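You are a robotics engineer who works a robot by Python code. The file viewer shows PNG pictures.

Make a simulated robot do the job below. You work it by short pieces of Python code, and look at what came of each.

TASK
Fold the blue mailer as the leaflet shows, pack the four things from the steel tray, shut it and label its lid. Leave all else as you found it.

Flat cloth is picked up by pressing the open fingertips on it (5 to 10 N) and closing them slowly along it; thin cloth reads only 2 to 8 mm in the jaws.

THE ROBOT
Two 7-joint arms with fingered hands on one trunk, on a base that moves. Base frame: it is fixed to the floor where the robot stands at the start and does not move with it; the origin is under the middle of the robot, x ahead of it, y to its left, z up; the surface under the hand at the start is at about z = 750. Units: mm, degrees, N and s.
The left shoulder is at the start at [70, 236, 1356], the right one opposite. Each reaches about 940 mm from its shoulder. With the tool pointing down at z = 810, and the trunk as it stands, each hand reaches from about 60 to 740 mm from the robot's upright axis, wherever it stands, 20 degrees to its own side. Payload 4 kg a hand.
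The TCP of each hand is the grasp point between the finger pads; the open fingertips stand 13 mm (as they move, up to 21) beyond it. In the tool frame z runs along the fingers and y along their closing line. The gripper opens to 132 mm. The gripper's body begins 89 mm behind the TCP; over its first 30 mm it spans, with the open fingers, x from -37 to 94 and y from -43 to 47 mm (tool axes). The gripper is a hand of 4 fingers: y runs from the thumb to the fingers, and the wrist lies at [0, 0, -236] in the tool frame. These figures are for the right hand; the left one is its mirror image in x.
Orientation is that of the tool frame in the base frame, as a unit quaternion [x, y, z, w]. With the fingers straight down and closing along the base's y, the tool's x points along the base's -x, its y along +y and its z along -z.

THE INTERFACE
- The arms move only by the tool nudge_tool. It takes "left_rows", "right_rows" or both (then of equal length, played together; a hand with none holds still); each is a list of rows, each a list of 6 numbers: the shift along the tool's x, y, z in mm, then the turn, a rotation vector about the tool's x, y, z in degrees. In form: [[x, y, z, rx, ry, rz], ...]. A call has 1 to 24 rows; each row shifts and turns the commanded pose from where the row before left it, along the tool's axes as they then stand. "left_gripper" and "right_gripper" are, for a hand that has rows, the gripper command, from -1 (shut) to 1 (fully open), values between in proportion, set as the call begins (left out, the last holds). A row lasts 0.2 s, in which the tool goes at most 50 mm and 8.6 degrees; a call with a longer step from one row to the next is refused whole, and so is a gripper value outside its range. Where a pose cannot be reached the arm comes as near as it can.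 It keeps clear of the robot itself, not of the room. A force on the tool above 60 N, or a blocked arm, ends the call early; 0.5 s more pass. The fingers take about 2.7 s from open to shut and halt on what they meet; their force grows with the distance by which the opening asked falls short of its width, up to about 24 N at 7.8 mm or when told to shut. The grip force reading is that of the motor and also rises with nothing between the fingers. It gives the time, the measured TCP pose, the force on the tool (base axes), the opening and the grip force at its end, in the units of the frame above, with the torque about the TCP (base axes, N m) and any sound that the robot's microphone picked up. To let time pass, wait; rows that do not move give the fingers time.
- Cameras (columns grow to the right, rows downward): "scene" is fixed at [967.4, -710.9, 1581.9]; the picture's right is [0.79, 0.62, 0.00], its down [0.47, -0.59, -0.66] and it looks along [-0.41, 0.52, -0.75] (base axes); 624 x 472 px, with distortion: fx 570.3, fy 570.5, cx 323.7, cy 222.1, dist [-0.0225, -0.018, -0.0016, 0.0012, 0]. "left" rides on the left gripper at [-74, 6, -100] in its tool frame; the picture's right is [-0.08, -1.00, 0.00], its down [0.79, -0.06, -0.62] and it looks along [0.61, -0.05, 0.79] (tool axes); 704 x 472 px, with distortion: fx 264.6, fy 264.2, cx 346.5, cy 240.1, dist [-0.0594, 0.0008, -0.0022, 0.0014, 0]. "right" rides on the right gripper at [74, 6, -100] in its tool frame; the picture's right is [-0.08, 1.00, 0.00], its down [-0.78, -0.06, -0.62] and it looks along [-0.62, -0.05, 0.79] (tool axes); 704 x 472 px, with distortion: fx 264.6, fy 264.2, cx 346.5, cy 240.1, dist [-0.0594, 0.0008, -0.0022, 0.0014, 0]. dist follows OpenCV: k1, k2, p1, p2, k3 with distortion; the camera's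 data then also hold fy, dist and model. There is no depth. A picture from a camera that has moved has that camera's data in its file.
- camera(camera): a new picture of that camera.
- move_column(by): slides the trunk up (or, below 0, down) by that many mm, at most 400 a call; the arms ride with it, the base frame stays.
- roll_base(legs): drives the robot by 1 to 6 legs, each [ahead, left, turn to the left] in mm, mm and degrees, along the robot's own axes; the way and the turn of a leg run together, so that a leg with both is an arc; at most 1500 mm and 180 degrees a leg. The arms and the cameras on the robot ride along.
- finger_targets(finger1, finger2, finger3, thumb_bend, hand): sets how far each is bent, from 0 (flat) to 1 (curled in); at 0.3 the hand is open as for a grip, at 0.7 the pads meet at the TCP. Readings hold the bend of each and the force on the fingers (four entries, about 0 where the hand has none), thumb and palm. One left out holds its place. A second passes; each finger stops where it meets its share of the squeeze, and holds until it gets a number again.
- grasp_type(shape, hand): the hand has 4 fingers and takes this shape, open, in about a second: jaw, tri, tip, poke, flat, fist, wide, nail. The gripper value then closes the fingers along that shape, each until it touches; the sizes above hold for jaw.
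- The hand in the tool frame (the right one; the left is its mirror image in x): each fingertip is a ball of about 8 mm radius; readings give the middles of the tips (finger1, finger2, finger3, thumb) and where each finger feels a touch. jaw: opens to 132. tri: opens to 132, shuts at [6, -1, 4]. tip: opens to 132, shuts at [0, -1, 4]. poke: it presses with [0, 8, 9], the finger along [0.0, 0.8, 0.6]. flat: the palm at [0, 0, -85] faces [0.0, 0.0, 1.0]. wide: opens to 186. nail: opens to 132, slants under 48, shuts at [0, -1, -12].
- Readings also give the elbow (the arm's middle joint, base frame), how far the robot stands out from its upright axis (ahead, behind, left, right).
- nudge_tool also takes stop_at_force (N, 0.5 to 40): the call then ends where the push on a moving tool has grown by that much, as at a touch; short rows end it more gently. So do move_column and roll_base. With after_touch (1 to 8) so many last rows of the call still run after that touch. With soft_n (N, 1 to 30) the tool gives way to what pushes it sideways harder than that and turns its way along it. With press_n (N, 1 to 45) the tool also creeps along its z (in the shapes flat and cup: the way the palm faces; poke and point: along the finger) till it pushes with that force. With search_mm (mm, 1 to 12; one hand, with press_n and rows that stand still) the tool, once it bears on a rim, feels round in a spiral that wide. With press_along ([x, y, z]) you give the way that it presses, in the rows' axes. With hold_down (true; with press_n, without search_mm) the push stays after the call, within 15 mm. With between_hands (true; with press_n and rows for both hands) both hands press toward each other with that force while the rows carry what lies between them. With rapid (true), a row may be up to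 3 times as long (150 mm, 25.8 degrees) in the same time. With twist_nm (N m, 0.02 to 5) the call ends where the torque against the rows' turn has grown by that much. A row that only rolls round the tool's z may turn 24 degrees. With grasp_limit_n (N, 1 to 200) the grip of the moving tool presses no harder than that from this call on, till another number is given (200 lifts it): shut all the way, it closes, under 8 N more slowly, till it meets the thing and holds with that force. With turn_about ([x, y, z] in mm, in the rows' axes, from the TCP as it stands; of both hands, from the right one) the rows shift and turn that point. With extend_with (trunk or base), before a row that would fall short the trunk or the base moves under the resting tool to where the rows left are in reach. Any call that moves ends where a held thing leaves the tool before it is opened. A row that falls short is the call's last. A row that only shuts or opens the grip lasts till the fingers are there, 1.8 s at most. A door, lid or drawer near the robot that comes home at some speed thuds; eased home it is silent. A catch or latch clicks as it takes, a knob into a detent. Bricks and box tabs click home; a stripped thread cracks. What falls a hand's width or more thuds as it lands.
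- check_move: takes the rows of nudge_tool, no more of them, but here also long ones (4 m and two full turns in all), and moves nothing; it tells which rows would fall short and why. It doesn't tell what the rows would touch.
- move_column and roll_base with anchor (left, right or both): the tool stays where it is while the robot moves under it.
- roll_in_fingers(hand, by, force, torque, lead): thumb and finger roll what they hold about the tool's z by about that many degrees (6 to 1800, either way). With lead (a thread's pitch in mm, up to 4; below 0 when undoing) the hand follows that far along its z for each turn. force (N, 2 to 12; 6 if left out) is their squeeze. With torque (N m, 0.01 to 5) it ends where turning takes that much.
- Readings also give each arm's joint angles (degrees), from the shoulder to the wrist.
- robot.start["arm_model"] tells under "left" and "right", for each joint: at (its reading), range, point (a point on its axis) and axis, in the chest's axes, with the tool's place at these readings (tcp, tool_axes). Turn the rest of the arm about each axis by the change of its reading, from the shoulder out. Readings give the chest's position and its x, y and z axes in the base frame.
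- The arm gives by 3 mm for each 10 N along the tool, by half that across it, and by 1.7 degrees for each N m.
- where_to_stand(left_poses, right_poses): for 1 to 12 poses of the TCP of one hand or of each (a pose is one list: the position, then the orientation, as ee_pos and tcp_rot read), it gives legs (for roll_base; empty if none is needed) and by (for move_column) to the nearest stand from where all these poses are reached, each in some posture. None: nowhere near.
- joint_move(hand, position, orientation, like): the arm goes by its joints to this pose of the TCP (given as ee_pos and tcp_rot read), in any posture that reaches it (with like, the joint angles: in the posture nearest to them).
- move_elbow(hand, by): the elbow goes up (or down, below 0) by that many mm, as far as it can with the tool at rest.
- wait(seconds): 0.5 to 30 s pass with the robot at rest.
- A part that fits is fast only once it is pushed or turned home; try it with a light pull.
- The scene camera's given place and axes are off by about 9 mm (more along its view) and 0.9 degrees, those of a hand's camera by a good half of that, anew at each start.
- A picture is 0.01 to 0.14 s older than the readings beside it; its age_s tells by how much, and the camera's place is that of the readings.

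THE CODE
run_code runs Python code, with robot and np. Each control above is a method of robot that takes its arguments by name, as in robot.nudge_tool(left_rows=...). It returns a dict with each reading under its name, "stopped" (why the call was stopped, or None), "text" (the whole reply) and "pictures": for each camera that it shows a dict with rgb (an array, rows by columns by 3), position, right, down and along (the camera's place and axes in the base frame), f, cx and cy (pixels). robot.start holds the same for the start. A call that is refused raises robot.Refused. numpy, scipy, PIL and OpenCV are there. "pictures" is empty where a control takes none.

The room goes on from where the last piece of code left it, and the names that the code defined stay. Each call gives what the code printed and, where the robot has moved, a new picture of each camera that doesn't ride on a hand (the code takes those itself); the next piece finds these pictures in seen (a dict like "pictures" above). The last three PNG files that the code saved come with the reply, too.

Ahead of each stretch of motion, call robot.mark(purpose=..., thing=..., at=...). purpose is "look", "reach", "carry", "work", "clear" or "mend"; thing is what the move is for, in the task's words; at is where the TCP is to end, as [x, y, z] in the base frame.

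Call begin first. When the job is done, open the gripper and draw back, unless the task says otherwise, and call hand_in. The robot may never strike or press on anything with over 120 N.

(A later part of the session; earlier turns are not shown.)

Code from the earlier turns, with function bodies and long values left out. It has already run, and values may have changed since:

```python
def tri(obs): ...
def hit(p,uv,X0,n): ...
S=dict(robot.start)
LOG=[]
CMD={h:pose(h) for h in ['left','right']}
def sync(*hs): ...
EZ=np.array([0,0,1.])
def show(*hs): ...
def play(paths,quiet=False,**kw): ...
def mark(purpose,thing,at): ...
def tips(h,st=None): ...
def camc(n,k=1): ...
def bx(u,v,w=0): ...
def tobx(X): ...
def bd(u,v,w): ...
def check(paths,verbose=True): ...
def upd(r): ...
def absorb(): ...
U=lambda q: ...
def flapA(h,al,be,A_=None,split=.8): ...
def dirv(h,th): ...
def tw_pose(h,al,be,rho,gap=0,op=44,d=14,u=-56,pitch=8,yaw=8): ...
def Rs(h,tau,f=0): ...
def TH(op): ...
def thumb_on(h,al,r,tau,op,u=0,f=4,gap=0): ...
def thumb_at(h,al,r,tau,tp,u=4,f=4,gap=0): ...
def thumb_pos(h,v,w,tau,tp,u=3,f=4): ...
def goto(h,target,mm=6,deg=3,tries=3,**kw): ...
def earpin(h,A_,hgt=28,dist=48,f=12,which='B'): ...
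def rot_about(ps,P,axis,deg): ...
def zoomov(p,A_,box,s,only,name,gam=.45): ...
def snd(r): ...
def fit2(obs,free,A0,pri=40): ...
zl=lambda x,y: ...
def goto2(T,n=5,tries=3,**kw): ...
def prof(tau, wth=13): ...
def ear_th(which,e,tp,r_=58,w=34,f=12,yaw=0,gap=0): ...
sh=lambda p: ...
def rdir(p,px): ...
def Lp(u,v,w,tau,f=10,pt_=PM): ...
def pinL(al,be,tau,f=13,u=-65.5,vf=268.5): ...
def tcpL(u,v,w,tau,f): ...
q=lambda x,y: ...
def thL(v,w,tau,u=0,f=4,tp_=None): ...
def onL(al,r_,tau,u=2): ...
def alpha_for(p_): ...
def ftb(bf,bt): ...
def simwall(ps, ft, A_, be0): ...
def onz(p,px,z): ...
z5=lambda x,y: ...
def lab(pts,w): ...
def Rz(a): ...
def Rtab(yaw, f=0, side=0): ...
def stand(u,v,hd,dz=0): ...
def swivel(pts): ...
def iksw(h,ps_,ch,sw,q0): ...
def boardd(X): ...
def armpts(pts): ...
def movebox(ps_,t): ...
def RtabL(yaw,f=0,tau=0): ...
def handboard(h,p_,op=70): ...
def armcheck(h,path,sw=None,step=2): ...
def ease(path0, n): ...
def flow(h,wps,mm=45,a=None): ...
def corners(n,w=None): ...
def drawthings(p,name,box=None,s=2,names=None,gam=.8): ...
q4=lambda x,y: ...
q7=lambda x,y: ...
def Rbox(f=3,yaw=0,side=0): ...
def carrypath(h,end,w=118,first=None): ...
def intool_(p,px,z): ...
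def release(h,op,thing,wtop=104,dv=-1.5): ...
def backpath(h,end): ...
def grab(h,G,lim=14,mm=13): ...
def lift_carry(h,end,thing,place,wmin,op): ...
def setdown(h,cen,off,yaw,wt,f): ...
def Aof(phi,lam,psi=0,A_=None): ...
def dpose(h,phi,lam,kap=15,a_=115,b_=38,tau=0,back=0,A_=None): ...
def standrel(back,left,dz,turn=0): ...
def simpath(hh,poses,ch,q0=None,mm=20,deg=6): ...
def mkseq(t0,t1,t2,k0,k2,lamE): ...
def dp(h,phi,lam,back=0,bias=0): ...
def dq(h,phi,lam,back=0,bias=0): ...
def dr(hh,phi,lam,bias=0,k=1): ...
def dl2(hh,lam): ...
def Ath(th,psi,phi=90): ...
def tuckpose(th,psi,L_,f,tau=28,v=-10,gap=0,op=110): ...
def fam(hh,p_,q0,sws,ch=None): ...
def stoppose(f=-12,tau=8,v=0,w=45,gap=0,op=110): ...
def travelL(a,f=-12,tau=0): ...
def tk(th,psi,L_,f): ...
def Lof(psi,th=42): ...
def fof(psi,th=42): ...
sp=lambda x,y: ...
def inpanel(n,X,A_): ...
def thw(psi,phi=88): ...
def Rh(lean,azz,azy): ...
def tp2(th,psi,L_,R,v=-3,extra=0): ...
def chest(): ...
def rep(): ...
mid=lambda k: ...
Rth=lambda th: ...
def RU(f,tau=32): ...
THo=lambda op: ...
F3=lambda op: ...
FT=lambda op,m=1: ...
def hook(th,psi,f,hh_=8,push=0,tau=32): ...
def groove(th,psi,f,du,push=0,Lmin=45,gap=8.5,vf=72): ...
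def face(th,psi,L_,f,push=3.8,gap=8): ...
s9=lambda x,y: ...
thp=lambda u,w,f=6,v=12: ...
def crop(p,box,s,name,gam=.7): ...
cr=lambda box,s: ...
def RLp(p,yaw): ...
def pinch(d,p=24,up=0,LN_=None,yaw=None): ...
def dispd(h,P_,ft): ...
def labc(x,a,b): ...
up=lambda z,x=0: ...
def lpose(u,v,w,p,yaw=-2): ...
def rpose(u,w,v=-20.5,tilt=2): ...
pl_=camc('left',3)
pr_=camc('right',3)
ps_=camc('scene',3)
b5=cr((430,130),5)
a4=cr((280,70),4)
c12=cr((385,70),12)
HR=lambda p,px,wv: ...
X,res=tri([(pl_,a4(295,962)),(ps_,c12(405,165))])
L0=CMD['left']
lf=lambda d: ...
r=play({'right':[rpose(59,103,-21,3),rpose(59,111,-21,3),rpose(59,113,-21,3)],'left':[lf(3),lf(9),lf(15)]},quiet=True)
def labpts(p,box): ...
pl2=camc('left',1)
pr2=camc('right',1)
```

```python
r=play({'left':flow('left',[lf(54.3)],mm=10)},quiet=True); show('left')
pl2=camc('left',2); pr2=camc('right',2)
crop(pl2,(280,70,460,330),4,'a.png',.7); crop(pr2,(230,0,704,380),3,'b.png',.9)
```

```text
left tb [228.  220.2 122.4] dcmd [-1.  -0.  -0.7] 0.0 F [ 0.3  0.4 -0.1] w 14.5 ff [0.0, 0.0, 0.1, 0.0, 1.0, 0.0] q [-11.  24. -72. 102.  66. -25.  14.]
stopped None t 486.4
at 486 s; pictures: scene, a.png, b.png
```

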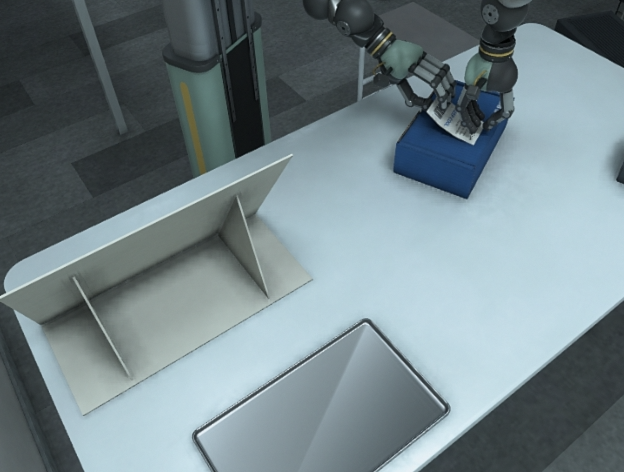

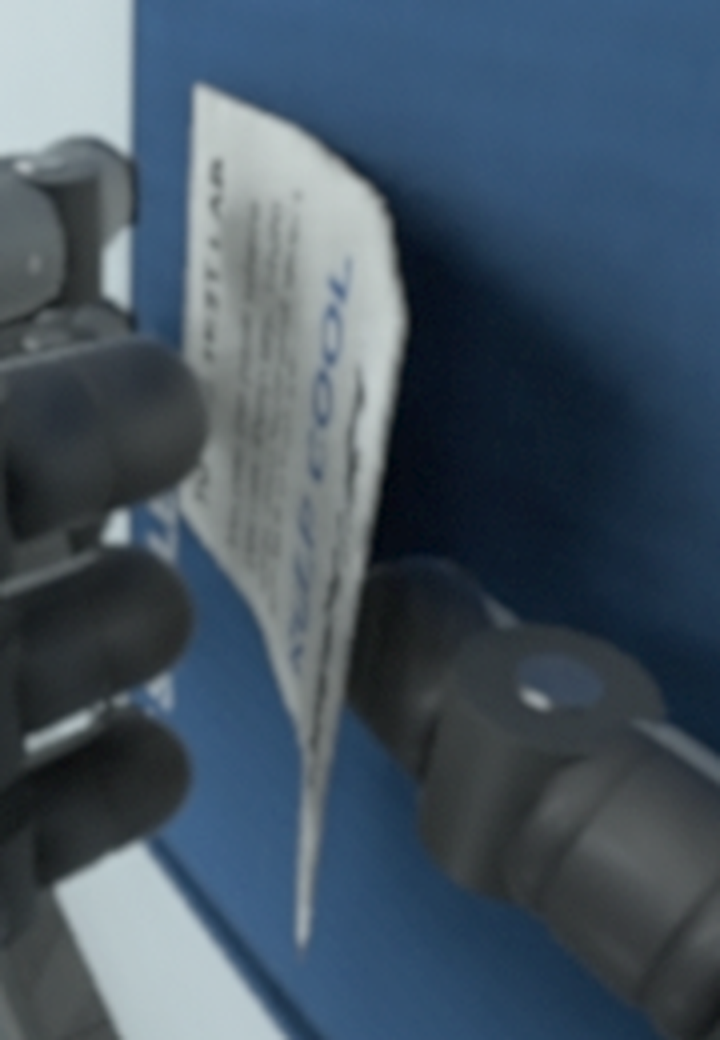

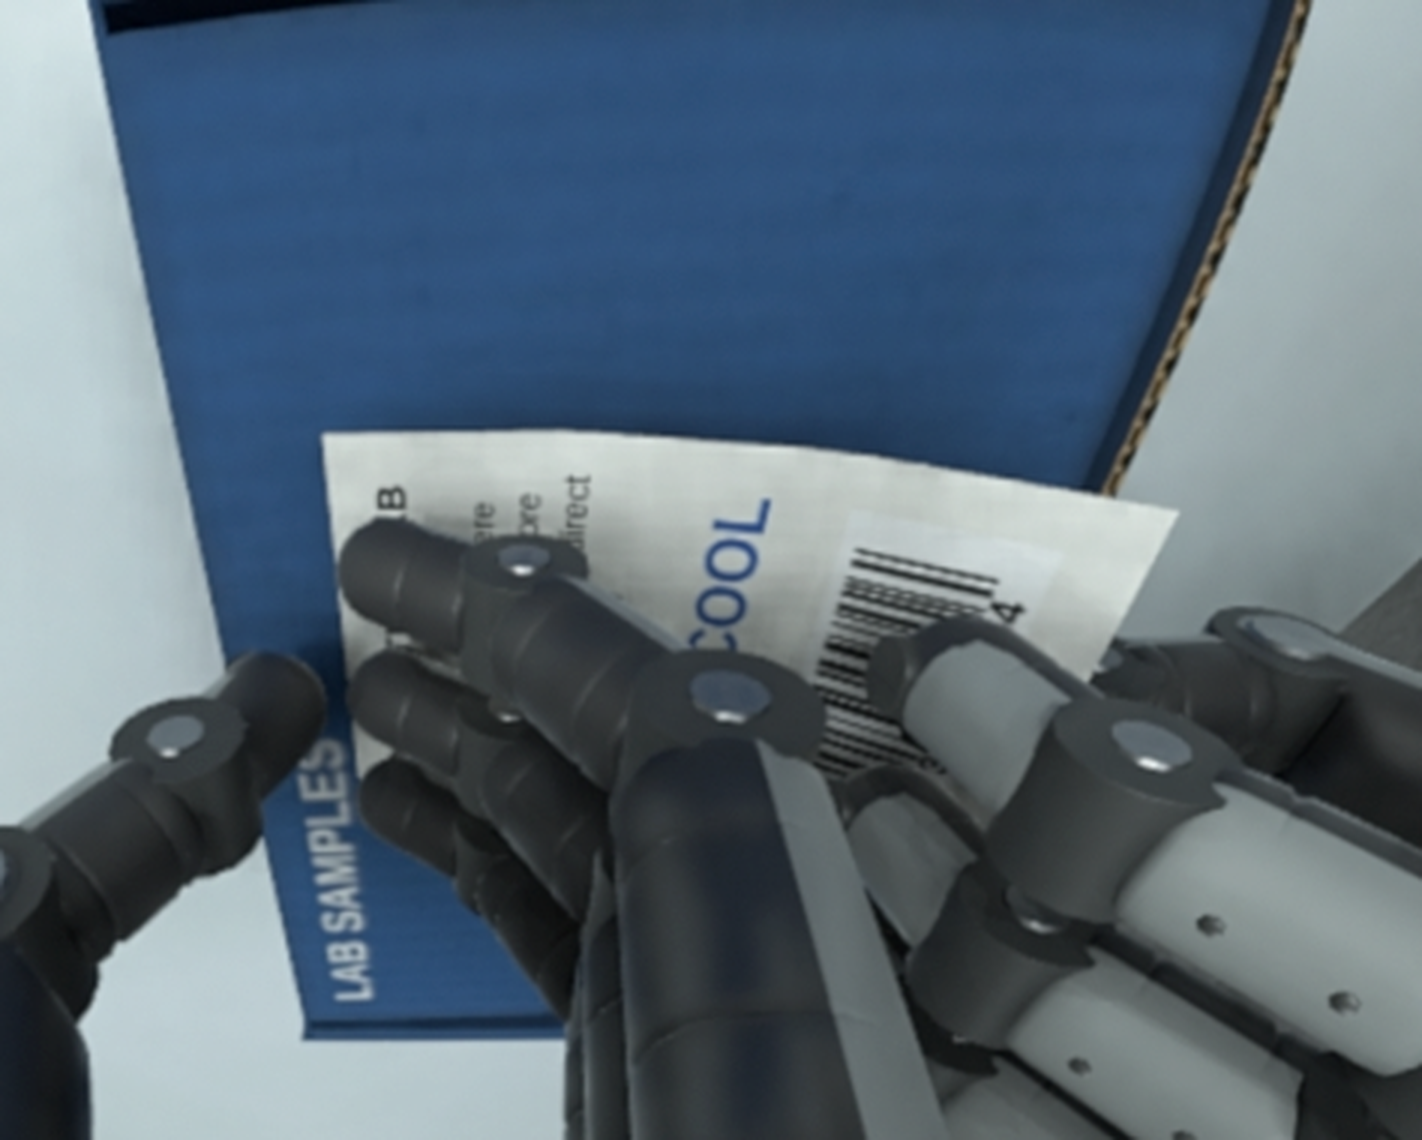

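```python
b3=cr((230,0),3)
print('farR',HR(pr2,b3(322,433),81.3),'far edge',HR(pr2,b3(358,775),81.3),'hinge',HR(pr2,b3(107,38),81.7),HR(pr2,b3(307,1022),81.7))
sync('right'); print(tobx(CMD['right'][0]))
mark('work','label',rpose(58,95)[0])
r=play({'right':[rpose(58,106,-20,3),rpose(58,99.5,-20,3)]},quiet=True); show('right')
dn=[float(x) for x in CMD['right'][1].T@[0,0,-1]]
r=play({'right':[CMD['right']]*4},press_n=12,press_along=dn,hold_down=True,quiet=False); sync('right'); show(); print(tobx(tips('right')).round(1),S['right_touch'])
pl2=camc('left',2); pr2=camc('right',2)
crop(pl2,(280,70,460,330),4,'a.png',.7); crop(pr2,(230,0,704,380),3,'b.png',.9)
```

```text
farR [ 58.1 -58.8  81.3] far edge [57.4 15.4 81.3] hinge [  80.7 -111.6   81.7] [ 79.6 115.   81.7]
[ 59.5 -21.6 110.4]
right tb [309.5 254.9 101.9] dcmd [-0.7 -0.5  2.4] 0.1 F [-0.1 -0.5  0.5] w 2.9 ff [0.0, 0.0, 0.1, 0.1, 0.0, 0.0] q [  62.   -5. -102.   64.  -67.  -24.  -22.]
stopped None t 487.3
>> ["right joints allow a turn about the tool's z of: [260.0, -180.0]", 'stops so far: 3, the hardest at 62 N']
left tb [228.4 220.  122.2] dcmd [-0.5 -0.2 -0.9] 0.1 F [ 1.1  1.3 -1.3] w 14.3 ff [0.1, 0.0, 0.0, 0.0, 0.5, 0.0] q [-11.  24. -72. 102.  66. -25.  14.]
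right tb [309.5 254.4  94.5] dcmd [0. 0. 0.] 0.0 F [-1.1 -3.1 11.3] w 3.3 ff [2.5, 5.0, 2.7, 0.0, 1.1, 0.1] q [  61.   -5. -103.   62.  -66.  -24.  -23.]
stopped None t 488.8
[[ 48.1 -43.9  88.9]
 [ 48.1 -20.5  88.6]
 [ 48.5   2.4  90. ]
 [ 68.  -20.4  91.1]] [[22.3, 8.6, 13.8], [-0.4, 7.1, 14.2], [-22.8, 6.9, 13.6], [1.1, -12.9, 14.6]]
at 489 s; pictures: scene, a.png, b.png
```

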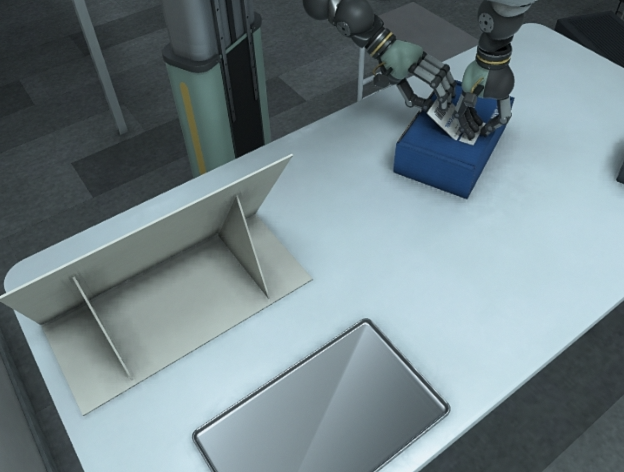

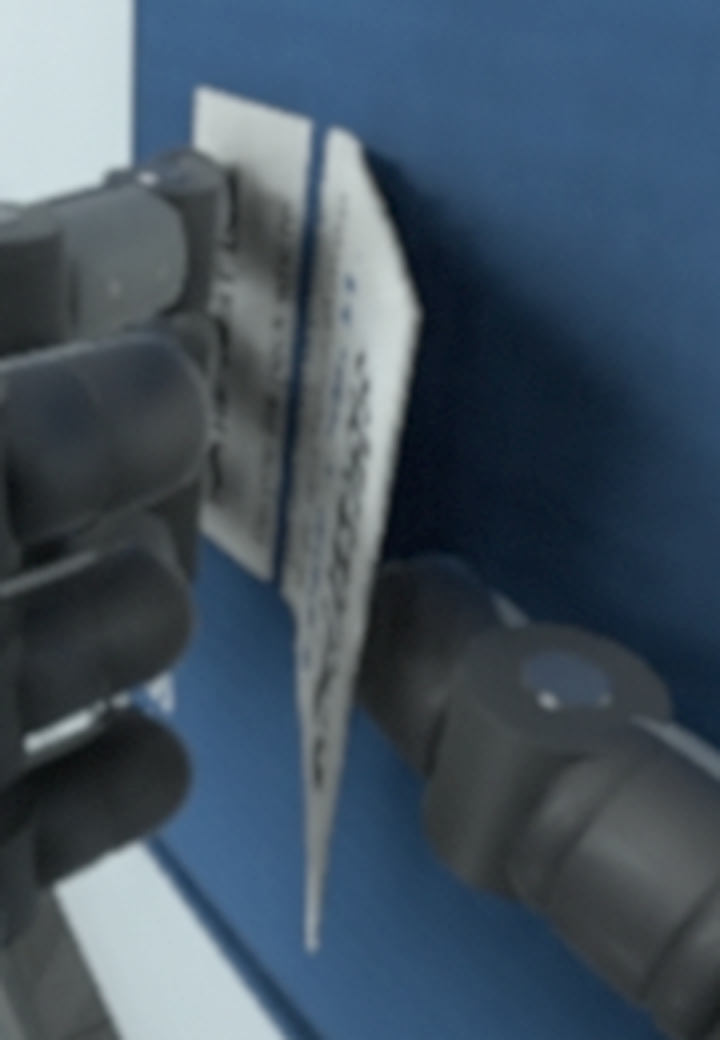

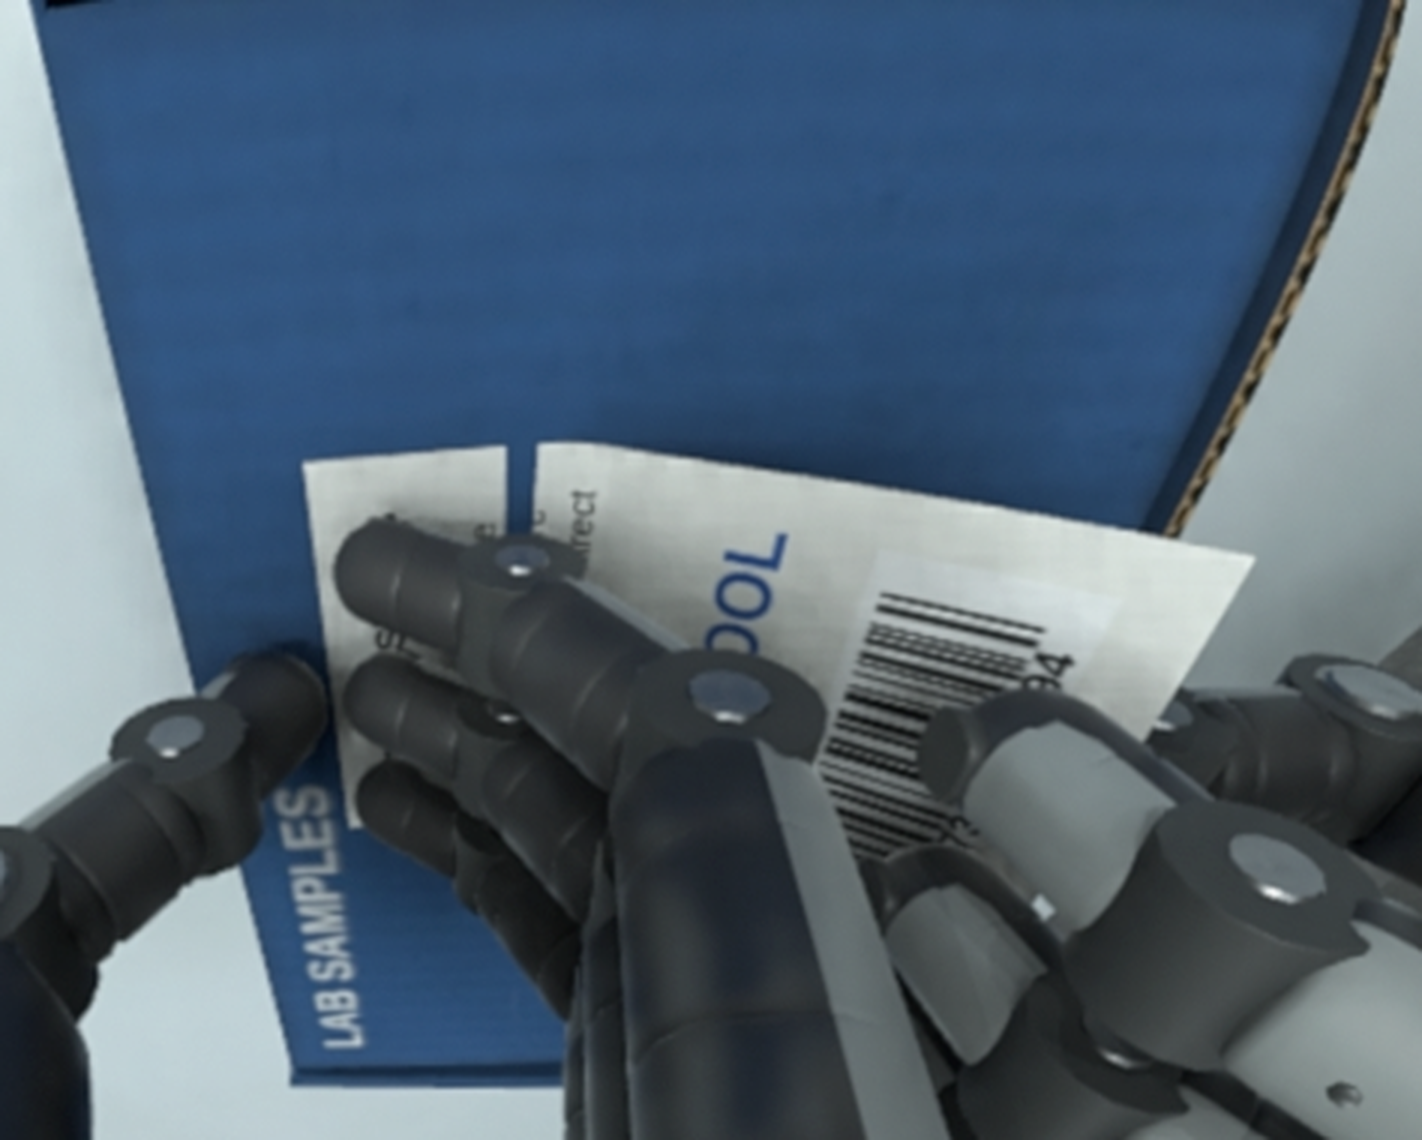

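```python
L0=CMD['left']; lf=lambda d,z=0:(L0[0]+bd(d,0,z),L0[1])
mark('clear','label',lf(-42)[0])
r=play({'left':[lf(-3),lf(-8,-.3),lf(-14,-.7),lf(-21,-1),lf(-29,-1),lf(-36,-1),lf(-42,-1)]},stop_at_force=7,quiet=True); show(); print(S['left_touch'])
pl2=camc('left',1); pr2=camc('right',1); ps2=camc('scene',1)
crop(pl2,(240,40,480,330),4,'a.png',.7); crop(pr2,(230,0,704,380),3,'b.png',.9); crop(ps2,(385,70,505,170),9,'c.png',.8)
```

```text
left tb [190.1 204.2 122.3] dcmd [-0.5  1.   0.2] 0.1 F [0.6 0.1 0.1] w 13.6 ff [0.0, 0.1, 0.0, 0.0, 0.4, 0.0] q [-15.  25. -73. 103.  69. -21.  12.]
right tb [309.4 255.3  94.8] dcmd [-0.1  0.9  0.3] 0.4 F [-1.  -0.9 11.4] w 2.9 ff [5.0, 2.4, 2.8, 0.0, 2.1, 0.0] q [  61.   -5. -103.   62.  -66.  -24.  -23.]
stopped None t 491.4
[None, None, None, [-0.3, -8.2, 2.1]]
at 491 s; pictures: scene, a.png, b.png, c.png
```

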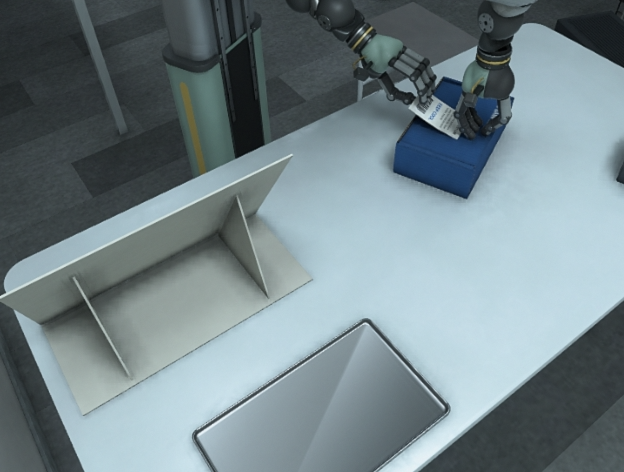

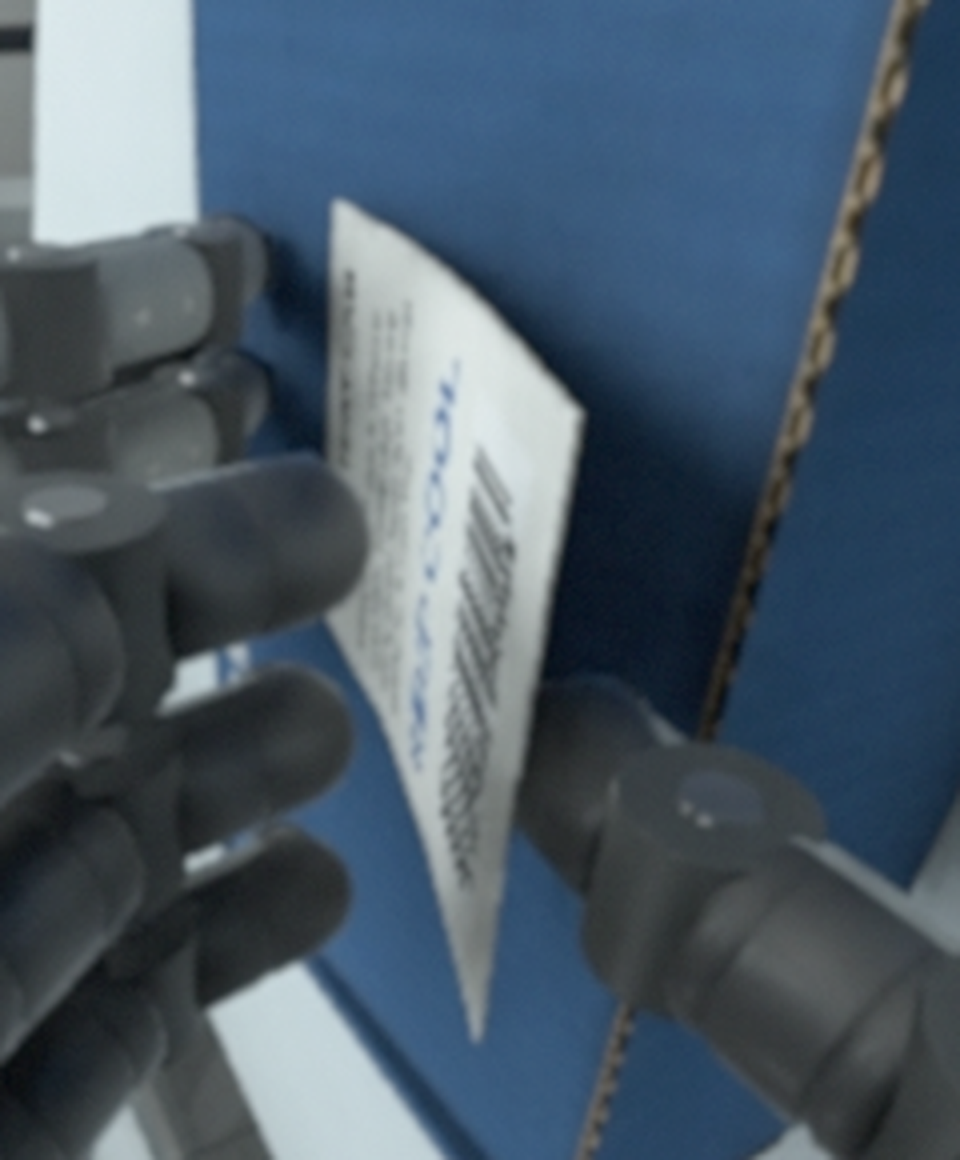

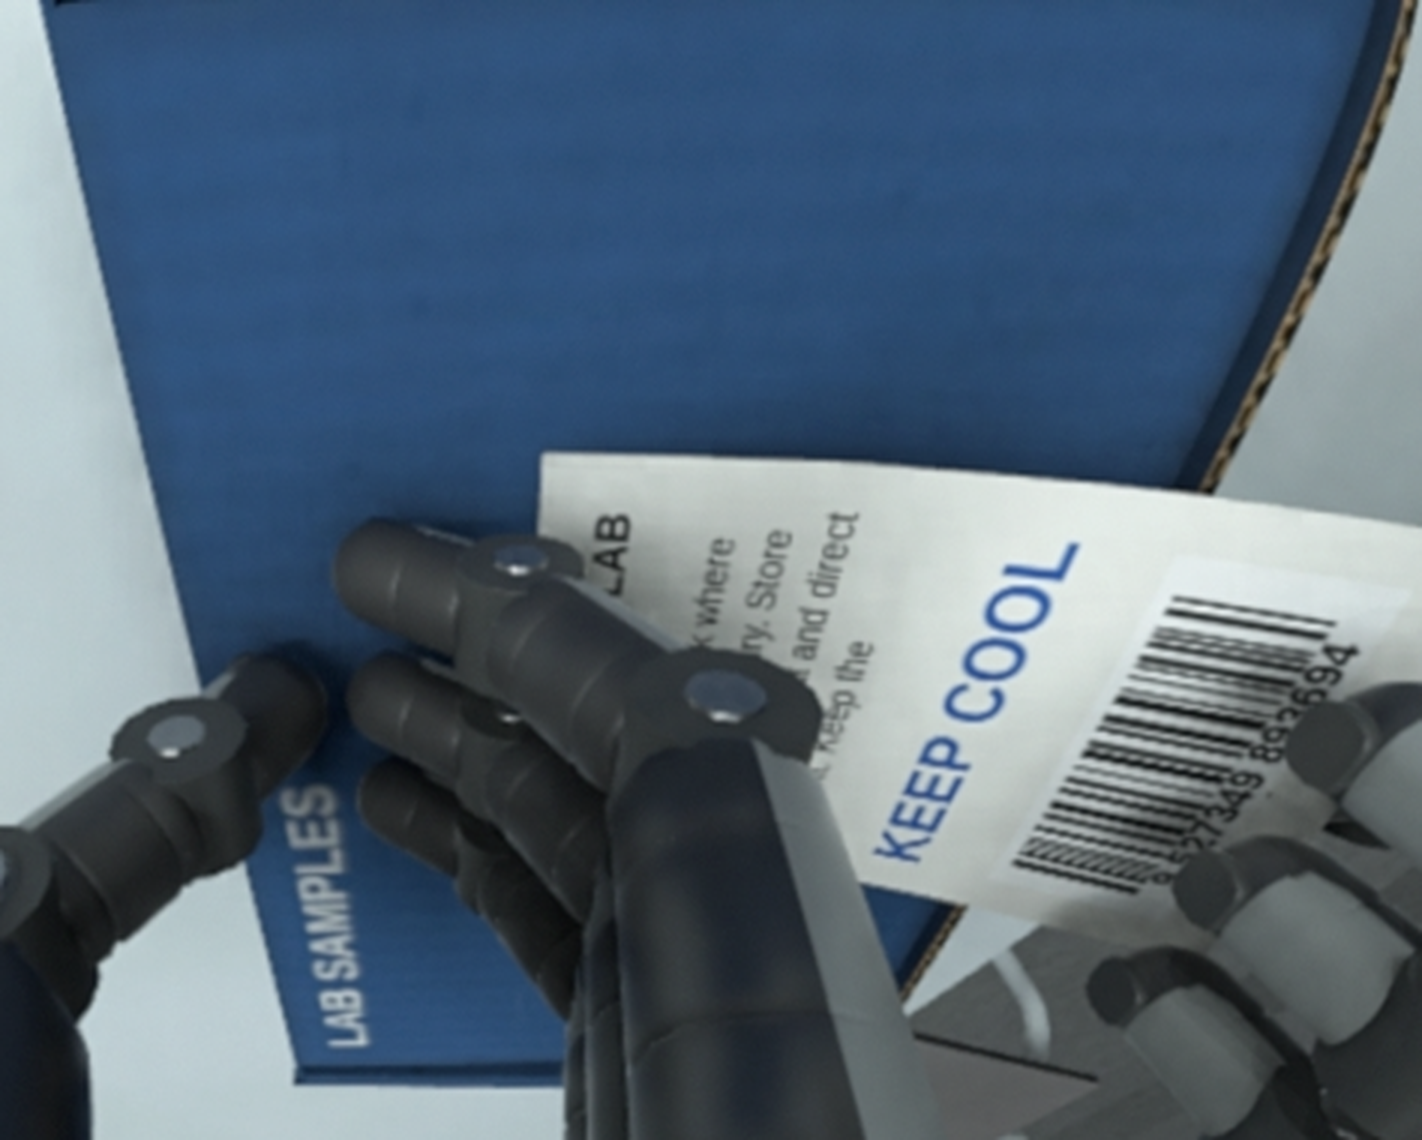

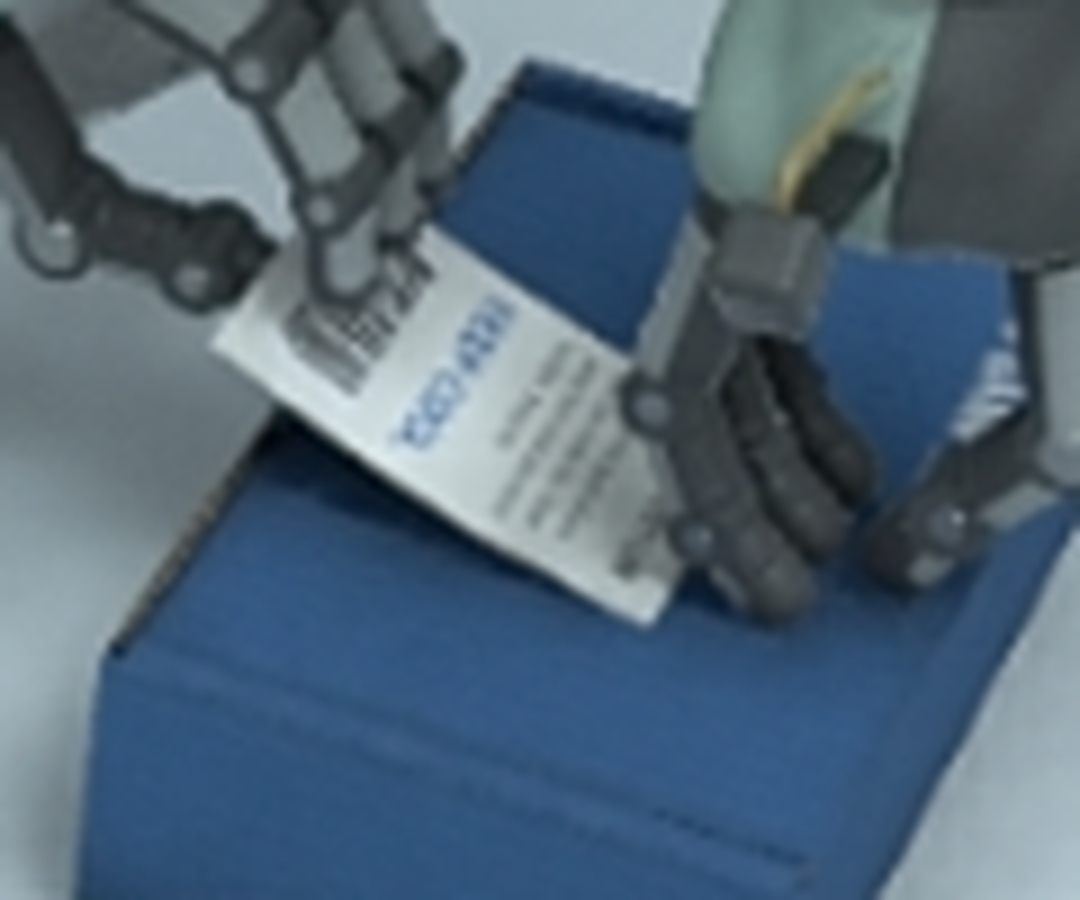

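```python
print('farR',HR(pr2,b3(542,452),80.3),'far edge',HR(pr2,b3(538,530),80.3),'hinge',HR(pr2,b3(46,8),81.7),HR(pr2,b3(299,1068),81.7))
a4b=cr((240,40),4); print('L farR',HR(pl2,a4b(335,198),79.5),'farL',HR(pl2,a4b(324,620),79.5)); X,res=tri([(pl2,a4b(335,198)),(pr2,b3(542,452))]); print(tobx(X),res)
for s in LOG:
    for hh in ('left','right'):
        if s.get(hh+'_shape')=='wide': print(round(s['clock']),hh,s[hh+'_fingertips'],s[hh+'_touch'],s[hh+'_finger forces'])
sync('right')
RWp=lambda u,w,v=-20:(bx(u,v,w),Rh(1.5,0,180))
check({'right':[RWp(62,112),RWp(146,106),RWp(146,70),RWp(150,70,-10),RWp(50,68,-10),RWp(50,68,-32)]})
```

```text
farR [ 24.4 -59.6  80.3] far edge [ 24.2 -47.7  80.3] hinge [  80.7 -113.3   81.7] [ 78.9 112.3  81.7]
L farR [ 23.  -56.6  79.5] farL [22.4 20.6 79.5]
[ 24.1 -57.6  78.5] [1.2 1.2]
6 rows: right hand would fall short: row 4 (row 4: the arm would meet the robot's body; short by 5.0 mm and 0.0 degrees; another posture of the arm reaches the last pose; with extend_with the robot looks for a place from which the rows are in reach)
right fingertips at the last pose, as now bent (base frame): [[629.0, 130.0, 808.0], [625.0, 153.0, 808.0], [621.0, 176.0, 808.0], [645.0, 156.0, 809.0]]
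at 491 s; pictures: scene
```

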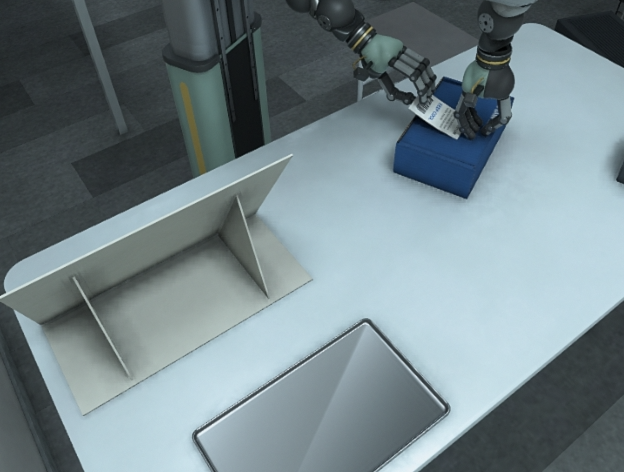

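```python
RWp=lambda u,w,v=-20,lean=10:(bx(u,v,w),Rh(lean,0,180))
rp=flow('right',[RWp(63,108,lean=4),RWp(100,120,lean=7),RWp(147,120)],mm=16)
sync('left'); L0=CMD['left']; lf=lambda d,z=0:(L0[0]+bd(d,0,z),L0[1])
lp=[L0]*2+flow('left',[lf(34,1)],mm=8)
print(len(rp),len(lp))
t=check({'right':rp+[RWp(147,84),RWp(153,84,-10),RWp(50,82,-10),RWp(50,82,-32)],'left':lp})
if t.startswith('every'):
    mark('mend','label',RWp(147,93)[0])
    r=play({'right':rp,'left':lp},right_gripper=1,quiet=True); show()
    if not r['stopped']:
        r=upd(robot.grasp_type(shape='wide',hand='right')); print(S['right_fingertips'],tobx(tips('right')).round(1))
pl2=camc('left',2); pr2=camc('right',2); ps2=camc('scene',1)
crop(pl2,(240,40,480,330),4,'a.png',.7); crop(pr2,(0,0,704,472),2,'b.png',.9)
```

```text
9 8
13 rows: every row is in reach
left fingertips at the last pose, as now bent (base frame): [[560.0, 134.0, 882.0], [557.0, 157.0, 882.0], [552.0, 180.0, 882.0], [539.0, 154.0, 856.0]]
right fingertips at the last pose, as now bent (base frame): [[630.0, 130.0, 821.0], [625.0, 153.0, 820.0], [622.0, 176.0, 820.0], [646.0, 156.0, 825.0]]
left tb [220.2 220.3 122.9] dcmd [-0.9  2.3 -0.4] 0.1 F [-0.1 -0.2 -0.7] w 14.0 ff [0.1, 0.1, 0.1, 0.0, 0.4, 0.0] q [-12.  25. -72. 103.  66. -24.  13.]
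right tb [391.2 290.6 114.1] dcmd [-0.3 -1.1 -5.9] 0.4 F [-0.3  0.  -0.9] w 129.5 ff [0.1, 0.0, 0.1, 0.0, 0.1, 0.0] q [  65.   -8. -103.   51.  -62.  -22.  -31.]
stopped None t 493.7
[[23.4, 100.3, -10.8], [-0.3, 100.6, -12.6], [-23.5, 101.7, -12.3], [0.2, -100.8, -15.2]] [[ 46.1 -44.3 107.9]
 [ 45.5 -20.6 109.7]
 [ 44.5   2.6 109.2]
 [243.6 -21.1 146.2]]
at 495 s; pictures: scene, a.png, b.png
```

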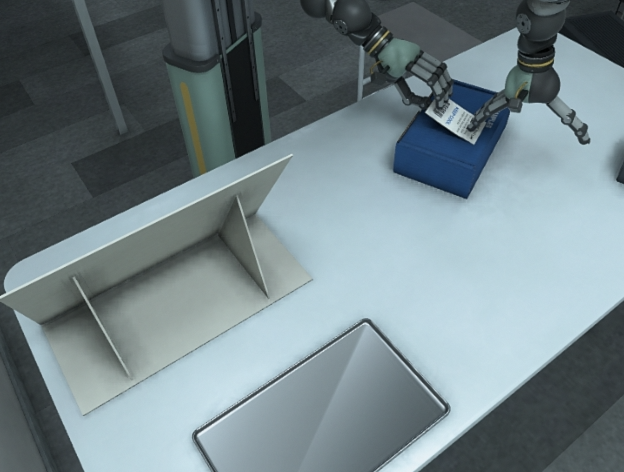

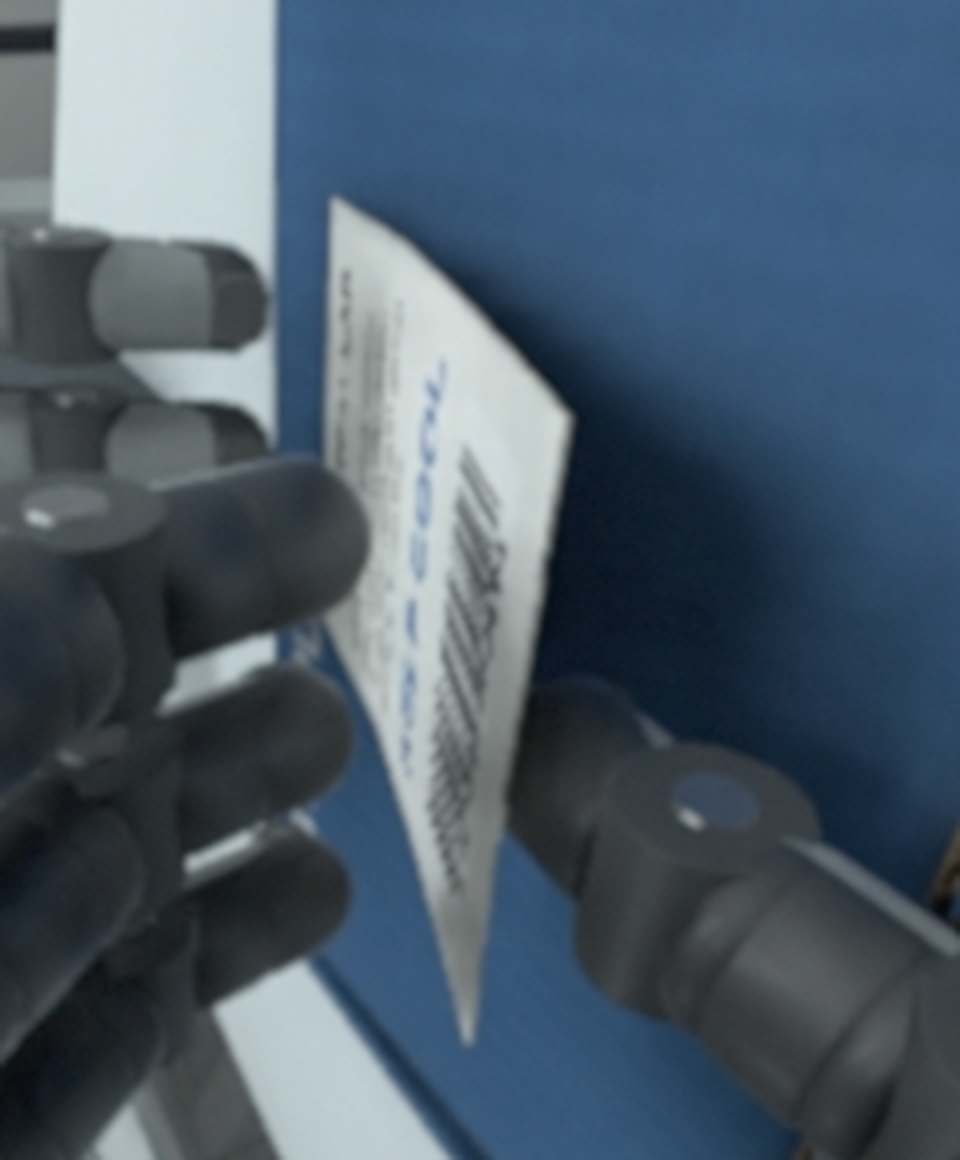

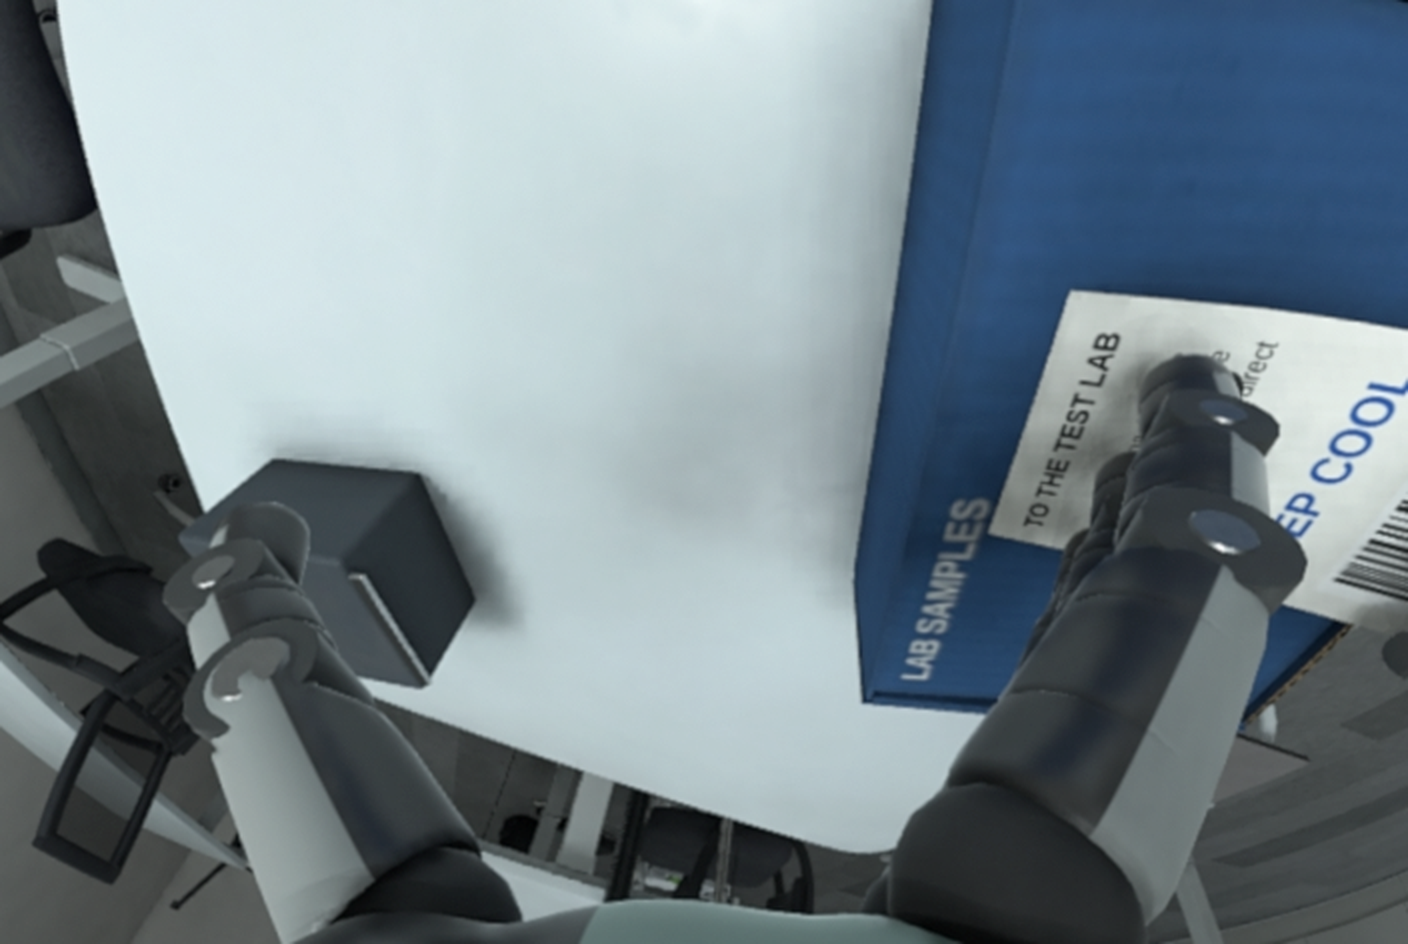

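```python
print('farR',HR(pr2,q(1071,290),81),'farL',HR(pr2,q(990,534),81),'hinge',HR(pr2,q(1013,10),81.7),HR(pr2,q(873,693),81.7),'L',HR(pl2,a4b(333,196),80.5),HR(pl2,a4b(323,620),80.5))
sync('right'); a=CMD['right']
mark('work','label',a[0]+[0,0,-22])
r=play({'right':[(a[0]+bd(1,0,-z),a[1]) for z in (7,14,17)]},quiet=True); show('right'); print(tobx(tips('right')).round(1))
dn=[float(x) for x in CMD['right'][1].T@[0,0,-1]]
r=play({'right':[CMD['right']]*6},press_n=12,press_along=dn,hold_down=True,quiet=True); sync('right'); show(); print(tobx(tips('right')).round(1),S['right_touch'],S['right_fingertips'])
pl2=camc('left',2); pr2=camc('right',2)
crop(pl2,(240,40,480,330),4,'a.png',.7); crop(pr2,(400,60,704,380),4,'b.png',.9)
```

```text
farR [ 59.  -57.9  81. ] farL [57.5 17.8 81. ] hinge [  83.8 -108.7   81.7] [ 79.5 114.1  81.7] L [ 58.1 -54.8  80.5] [56.9 22.7 80.5]
right tb [392.  292.1  96.6] dcmd [-0.5  0.9 -0.6] 0.3 F [-0.4 -0.6  0.5] w 185.3 ff [0.0, 0.0, 0.0, 0.0, 0.1, 0.1] q [  64.  -10. -104.   47.  -60.  -21.  -33.]
stopped None t 495.6
[[ 44.8 -42.8  91.3]
 [ 45.  -20.   90.8]
 [ 45.7   3.9  92.5]
 [246.  -20.1 129.7]]
left tb [220.  220.1 122.7] dcmd [-1.1  2.1 -0.6] 0.1 F [ 1.1 -0.2  0.3] w 13.9 ff [0.1, 0.1, 0.0, 0.0, 0.4, 0.0] q [-12.  25. -72. 103.  66. -24.  14.]
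right tb [390.5 291.3  89.1] dcmd [0. 0. 0.] 0.0 F [ 1.9  1.  10.3] w 185.4 ff [2.8, 4.0, 3.3, 0.0, 0.0, 0.0] q [  63.  -11. -105.   43.  -59.  -18.  -36.]
stopped None t 497.0
[[ 41.6 -43.1  87.7]
 [ 43.9 -19.7  87.2]
 [ 43.9   3.9  87.8]
 [245.1 -20.5 119.5]] [[23.3, 102.1, -7.0], [-0.1, 103.0, -7.1], [-23.3, 102.2, -6.8], None] [[23.3, 103.5, -13.4], [-0.1, 101.3, -12.5], [-23.7, 101.2, -13.0], [0.4, -102.5, -16.2]]
at 497 s; pictures: scene, a.png, b.png
```

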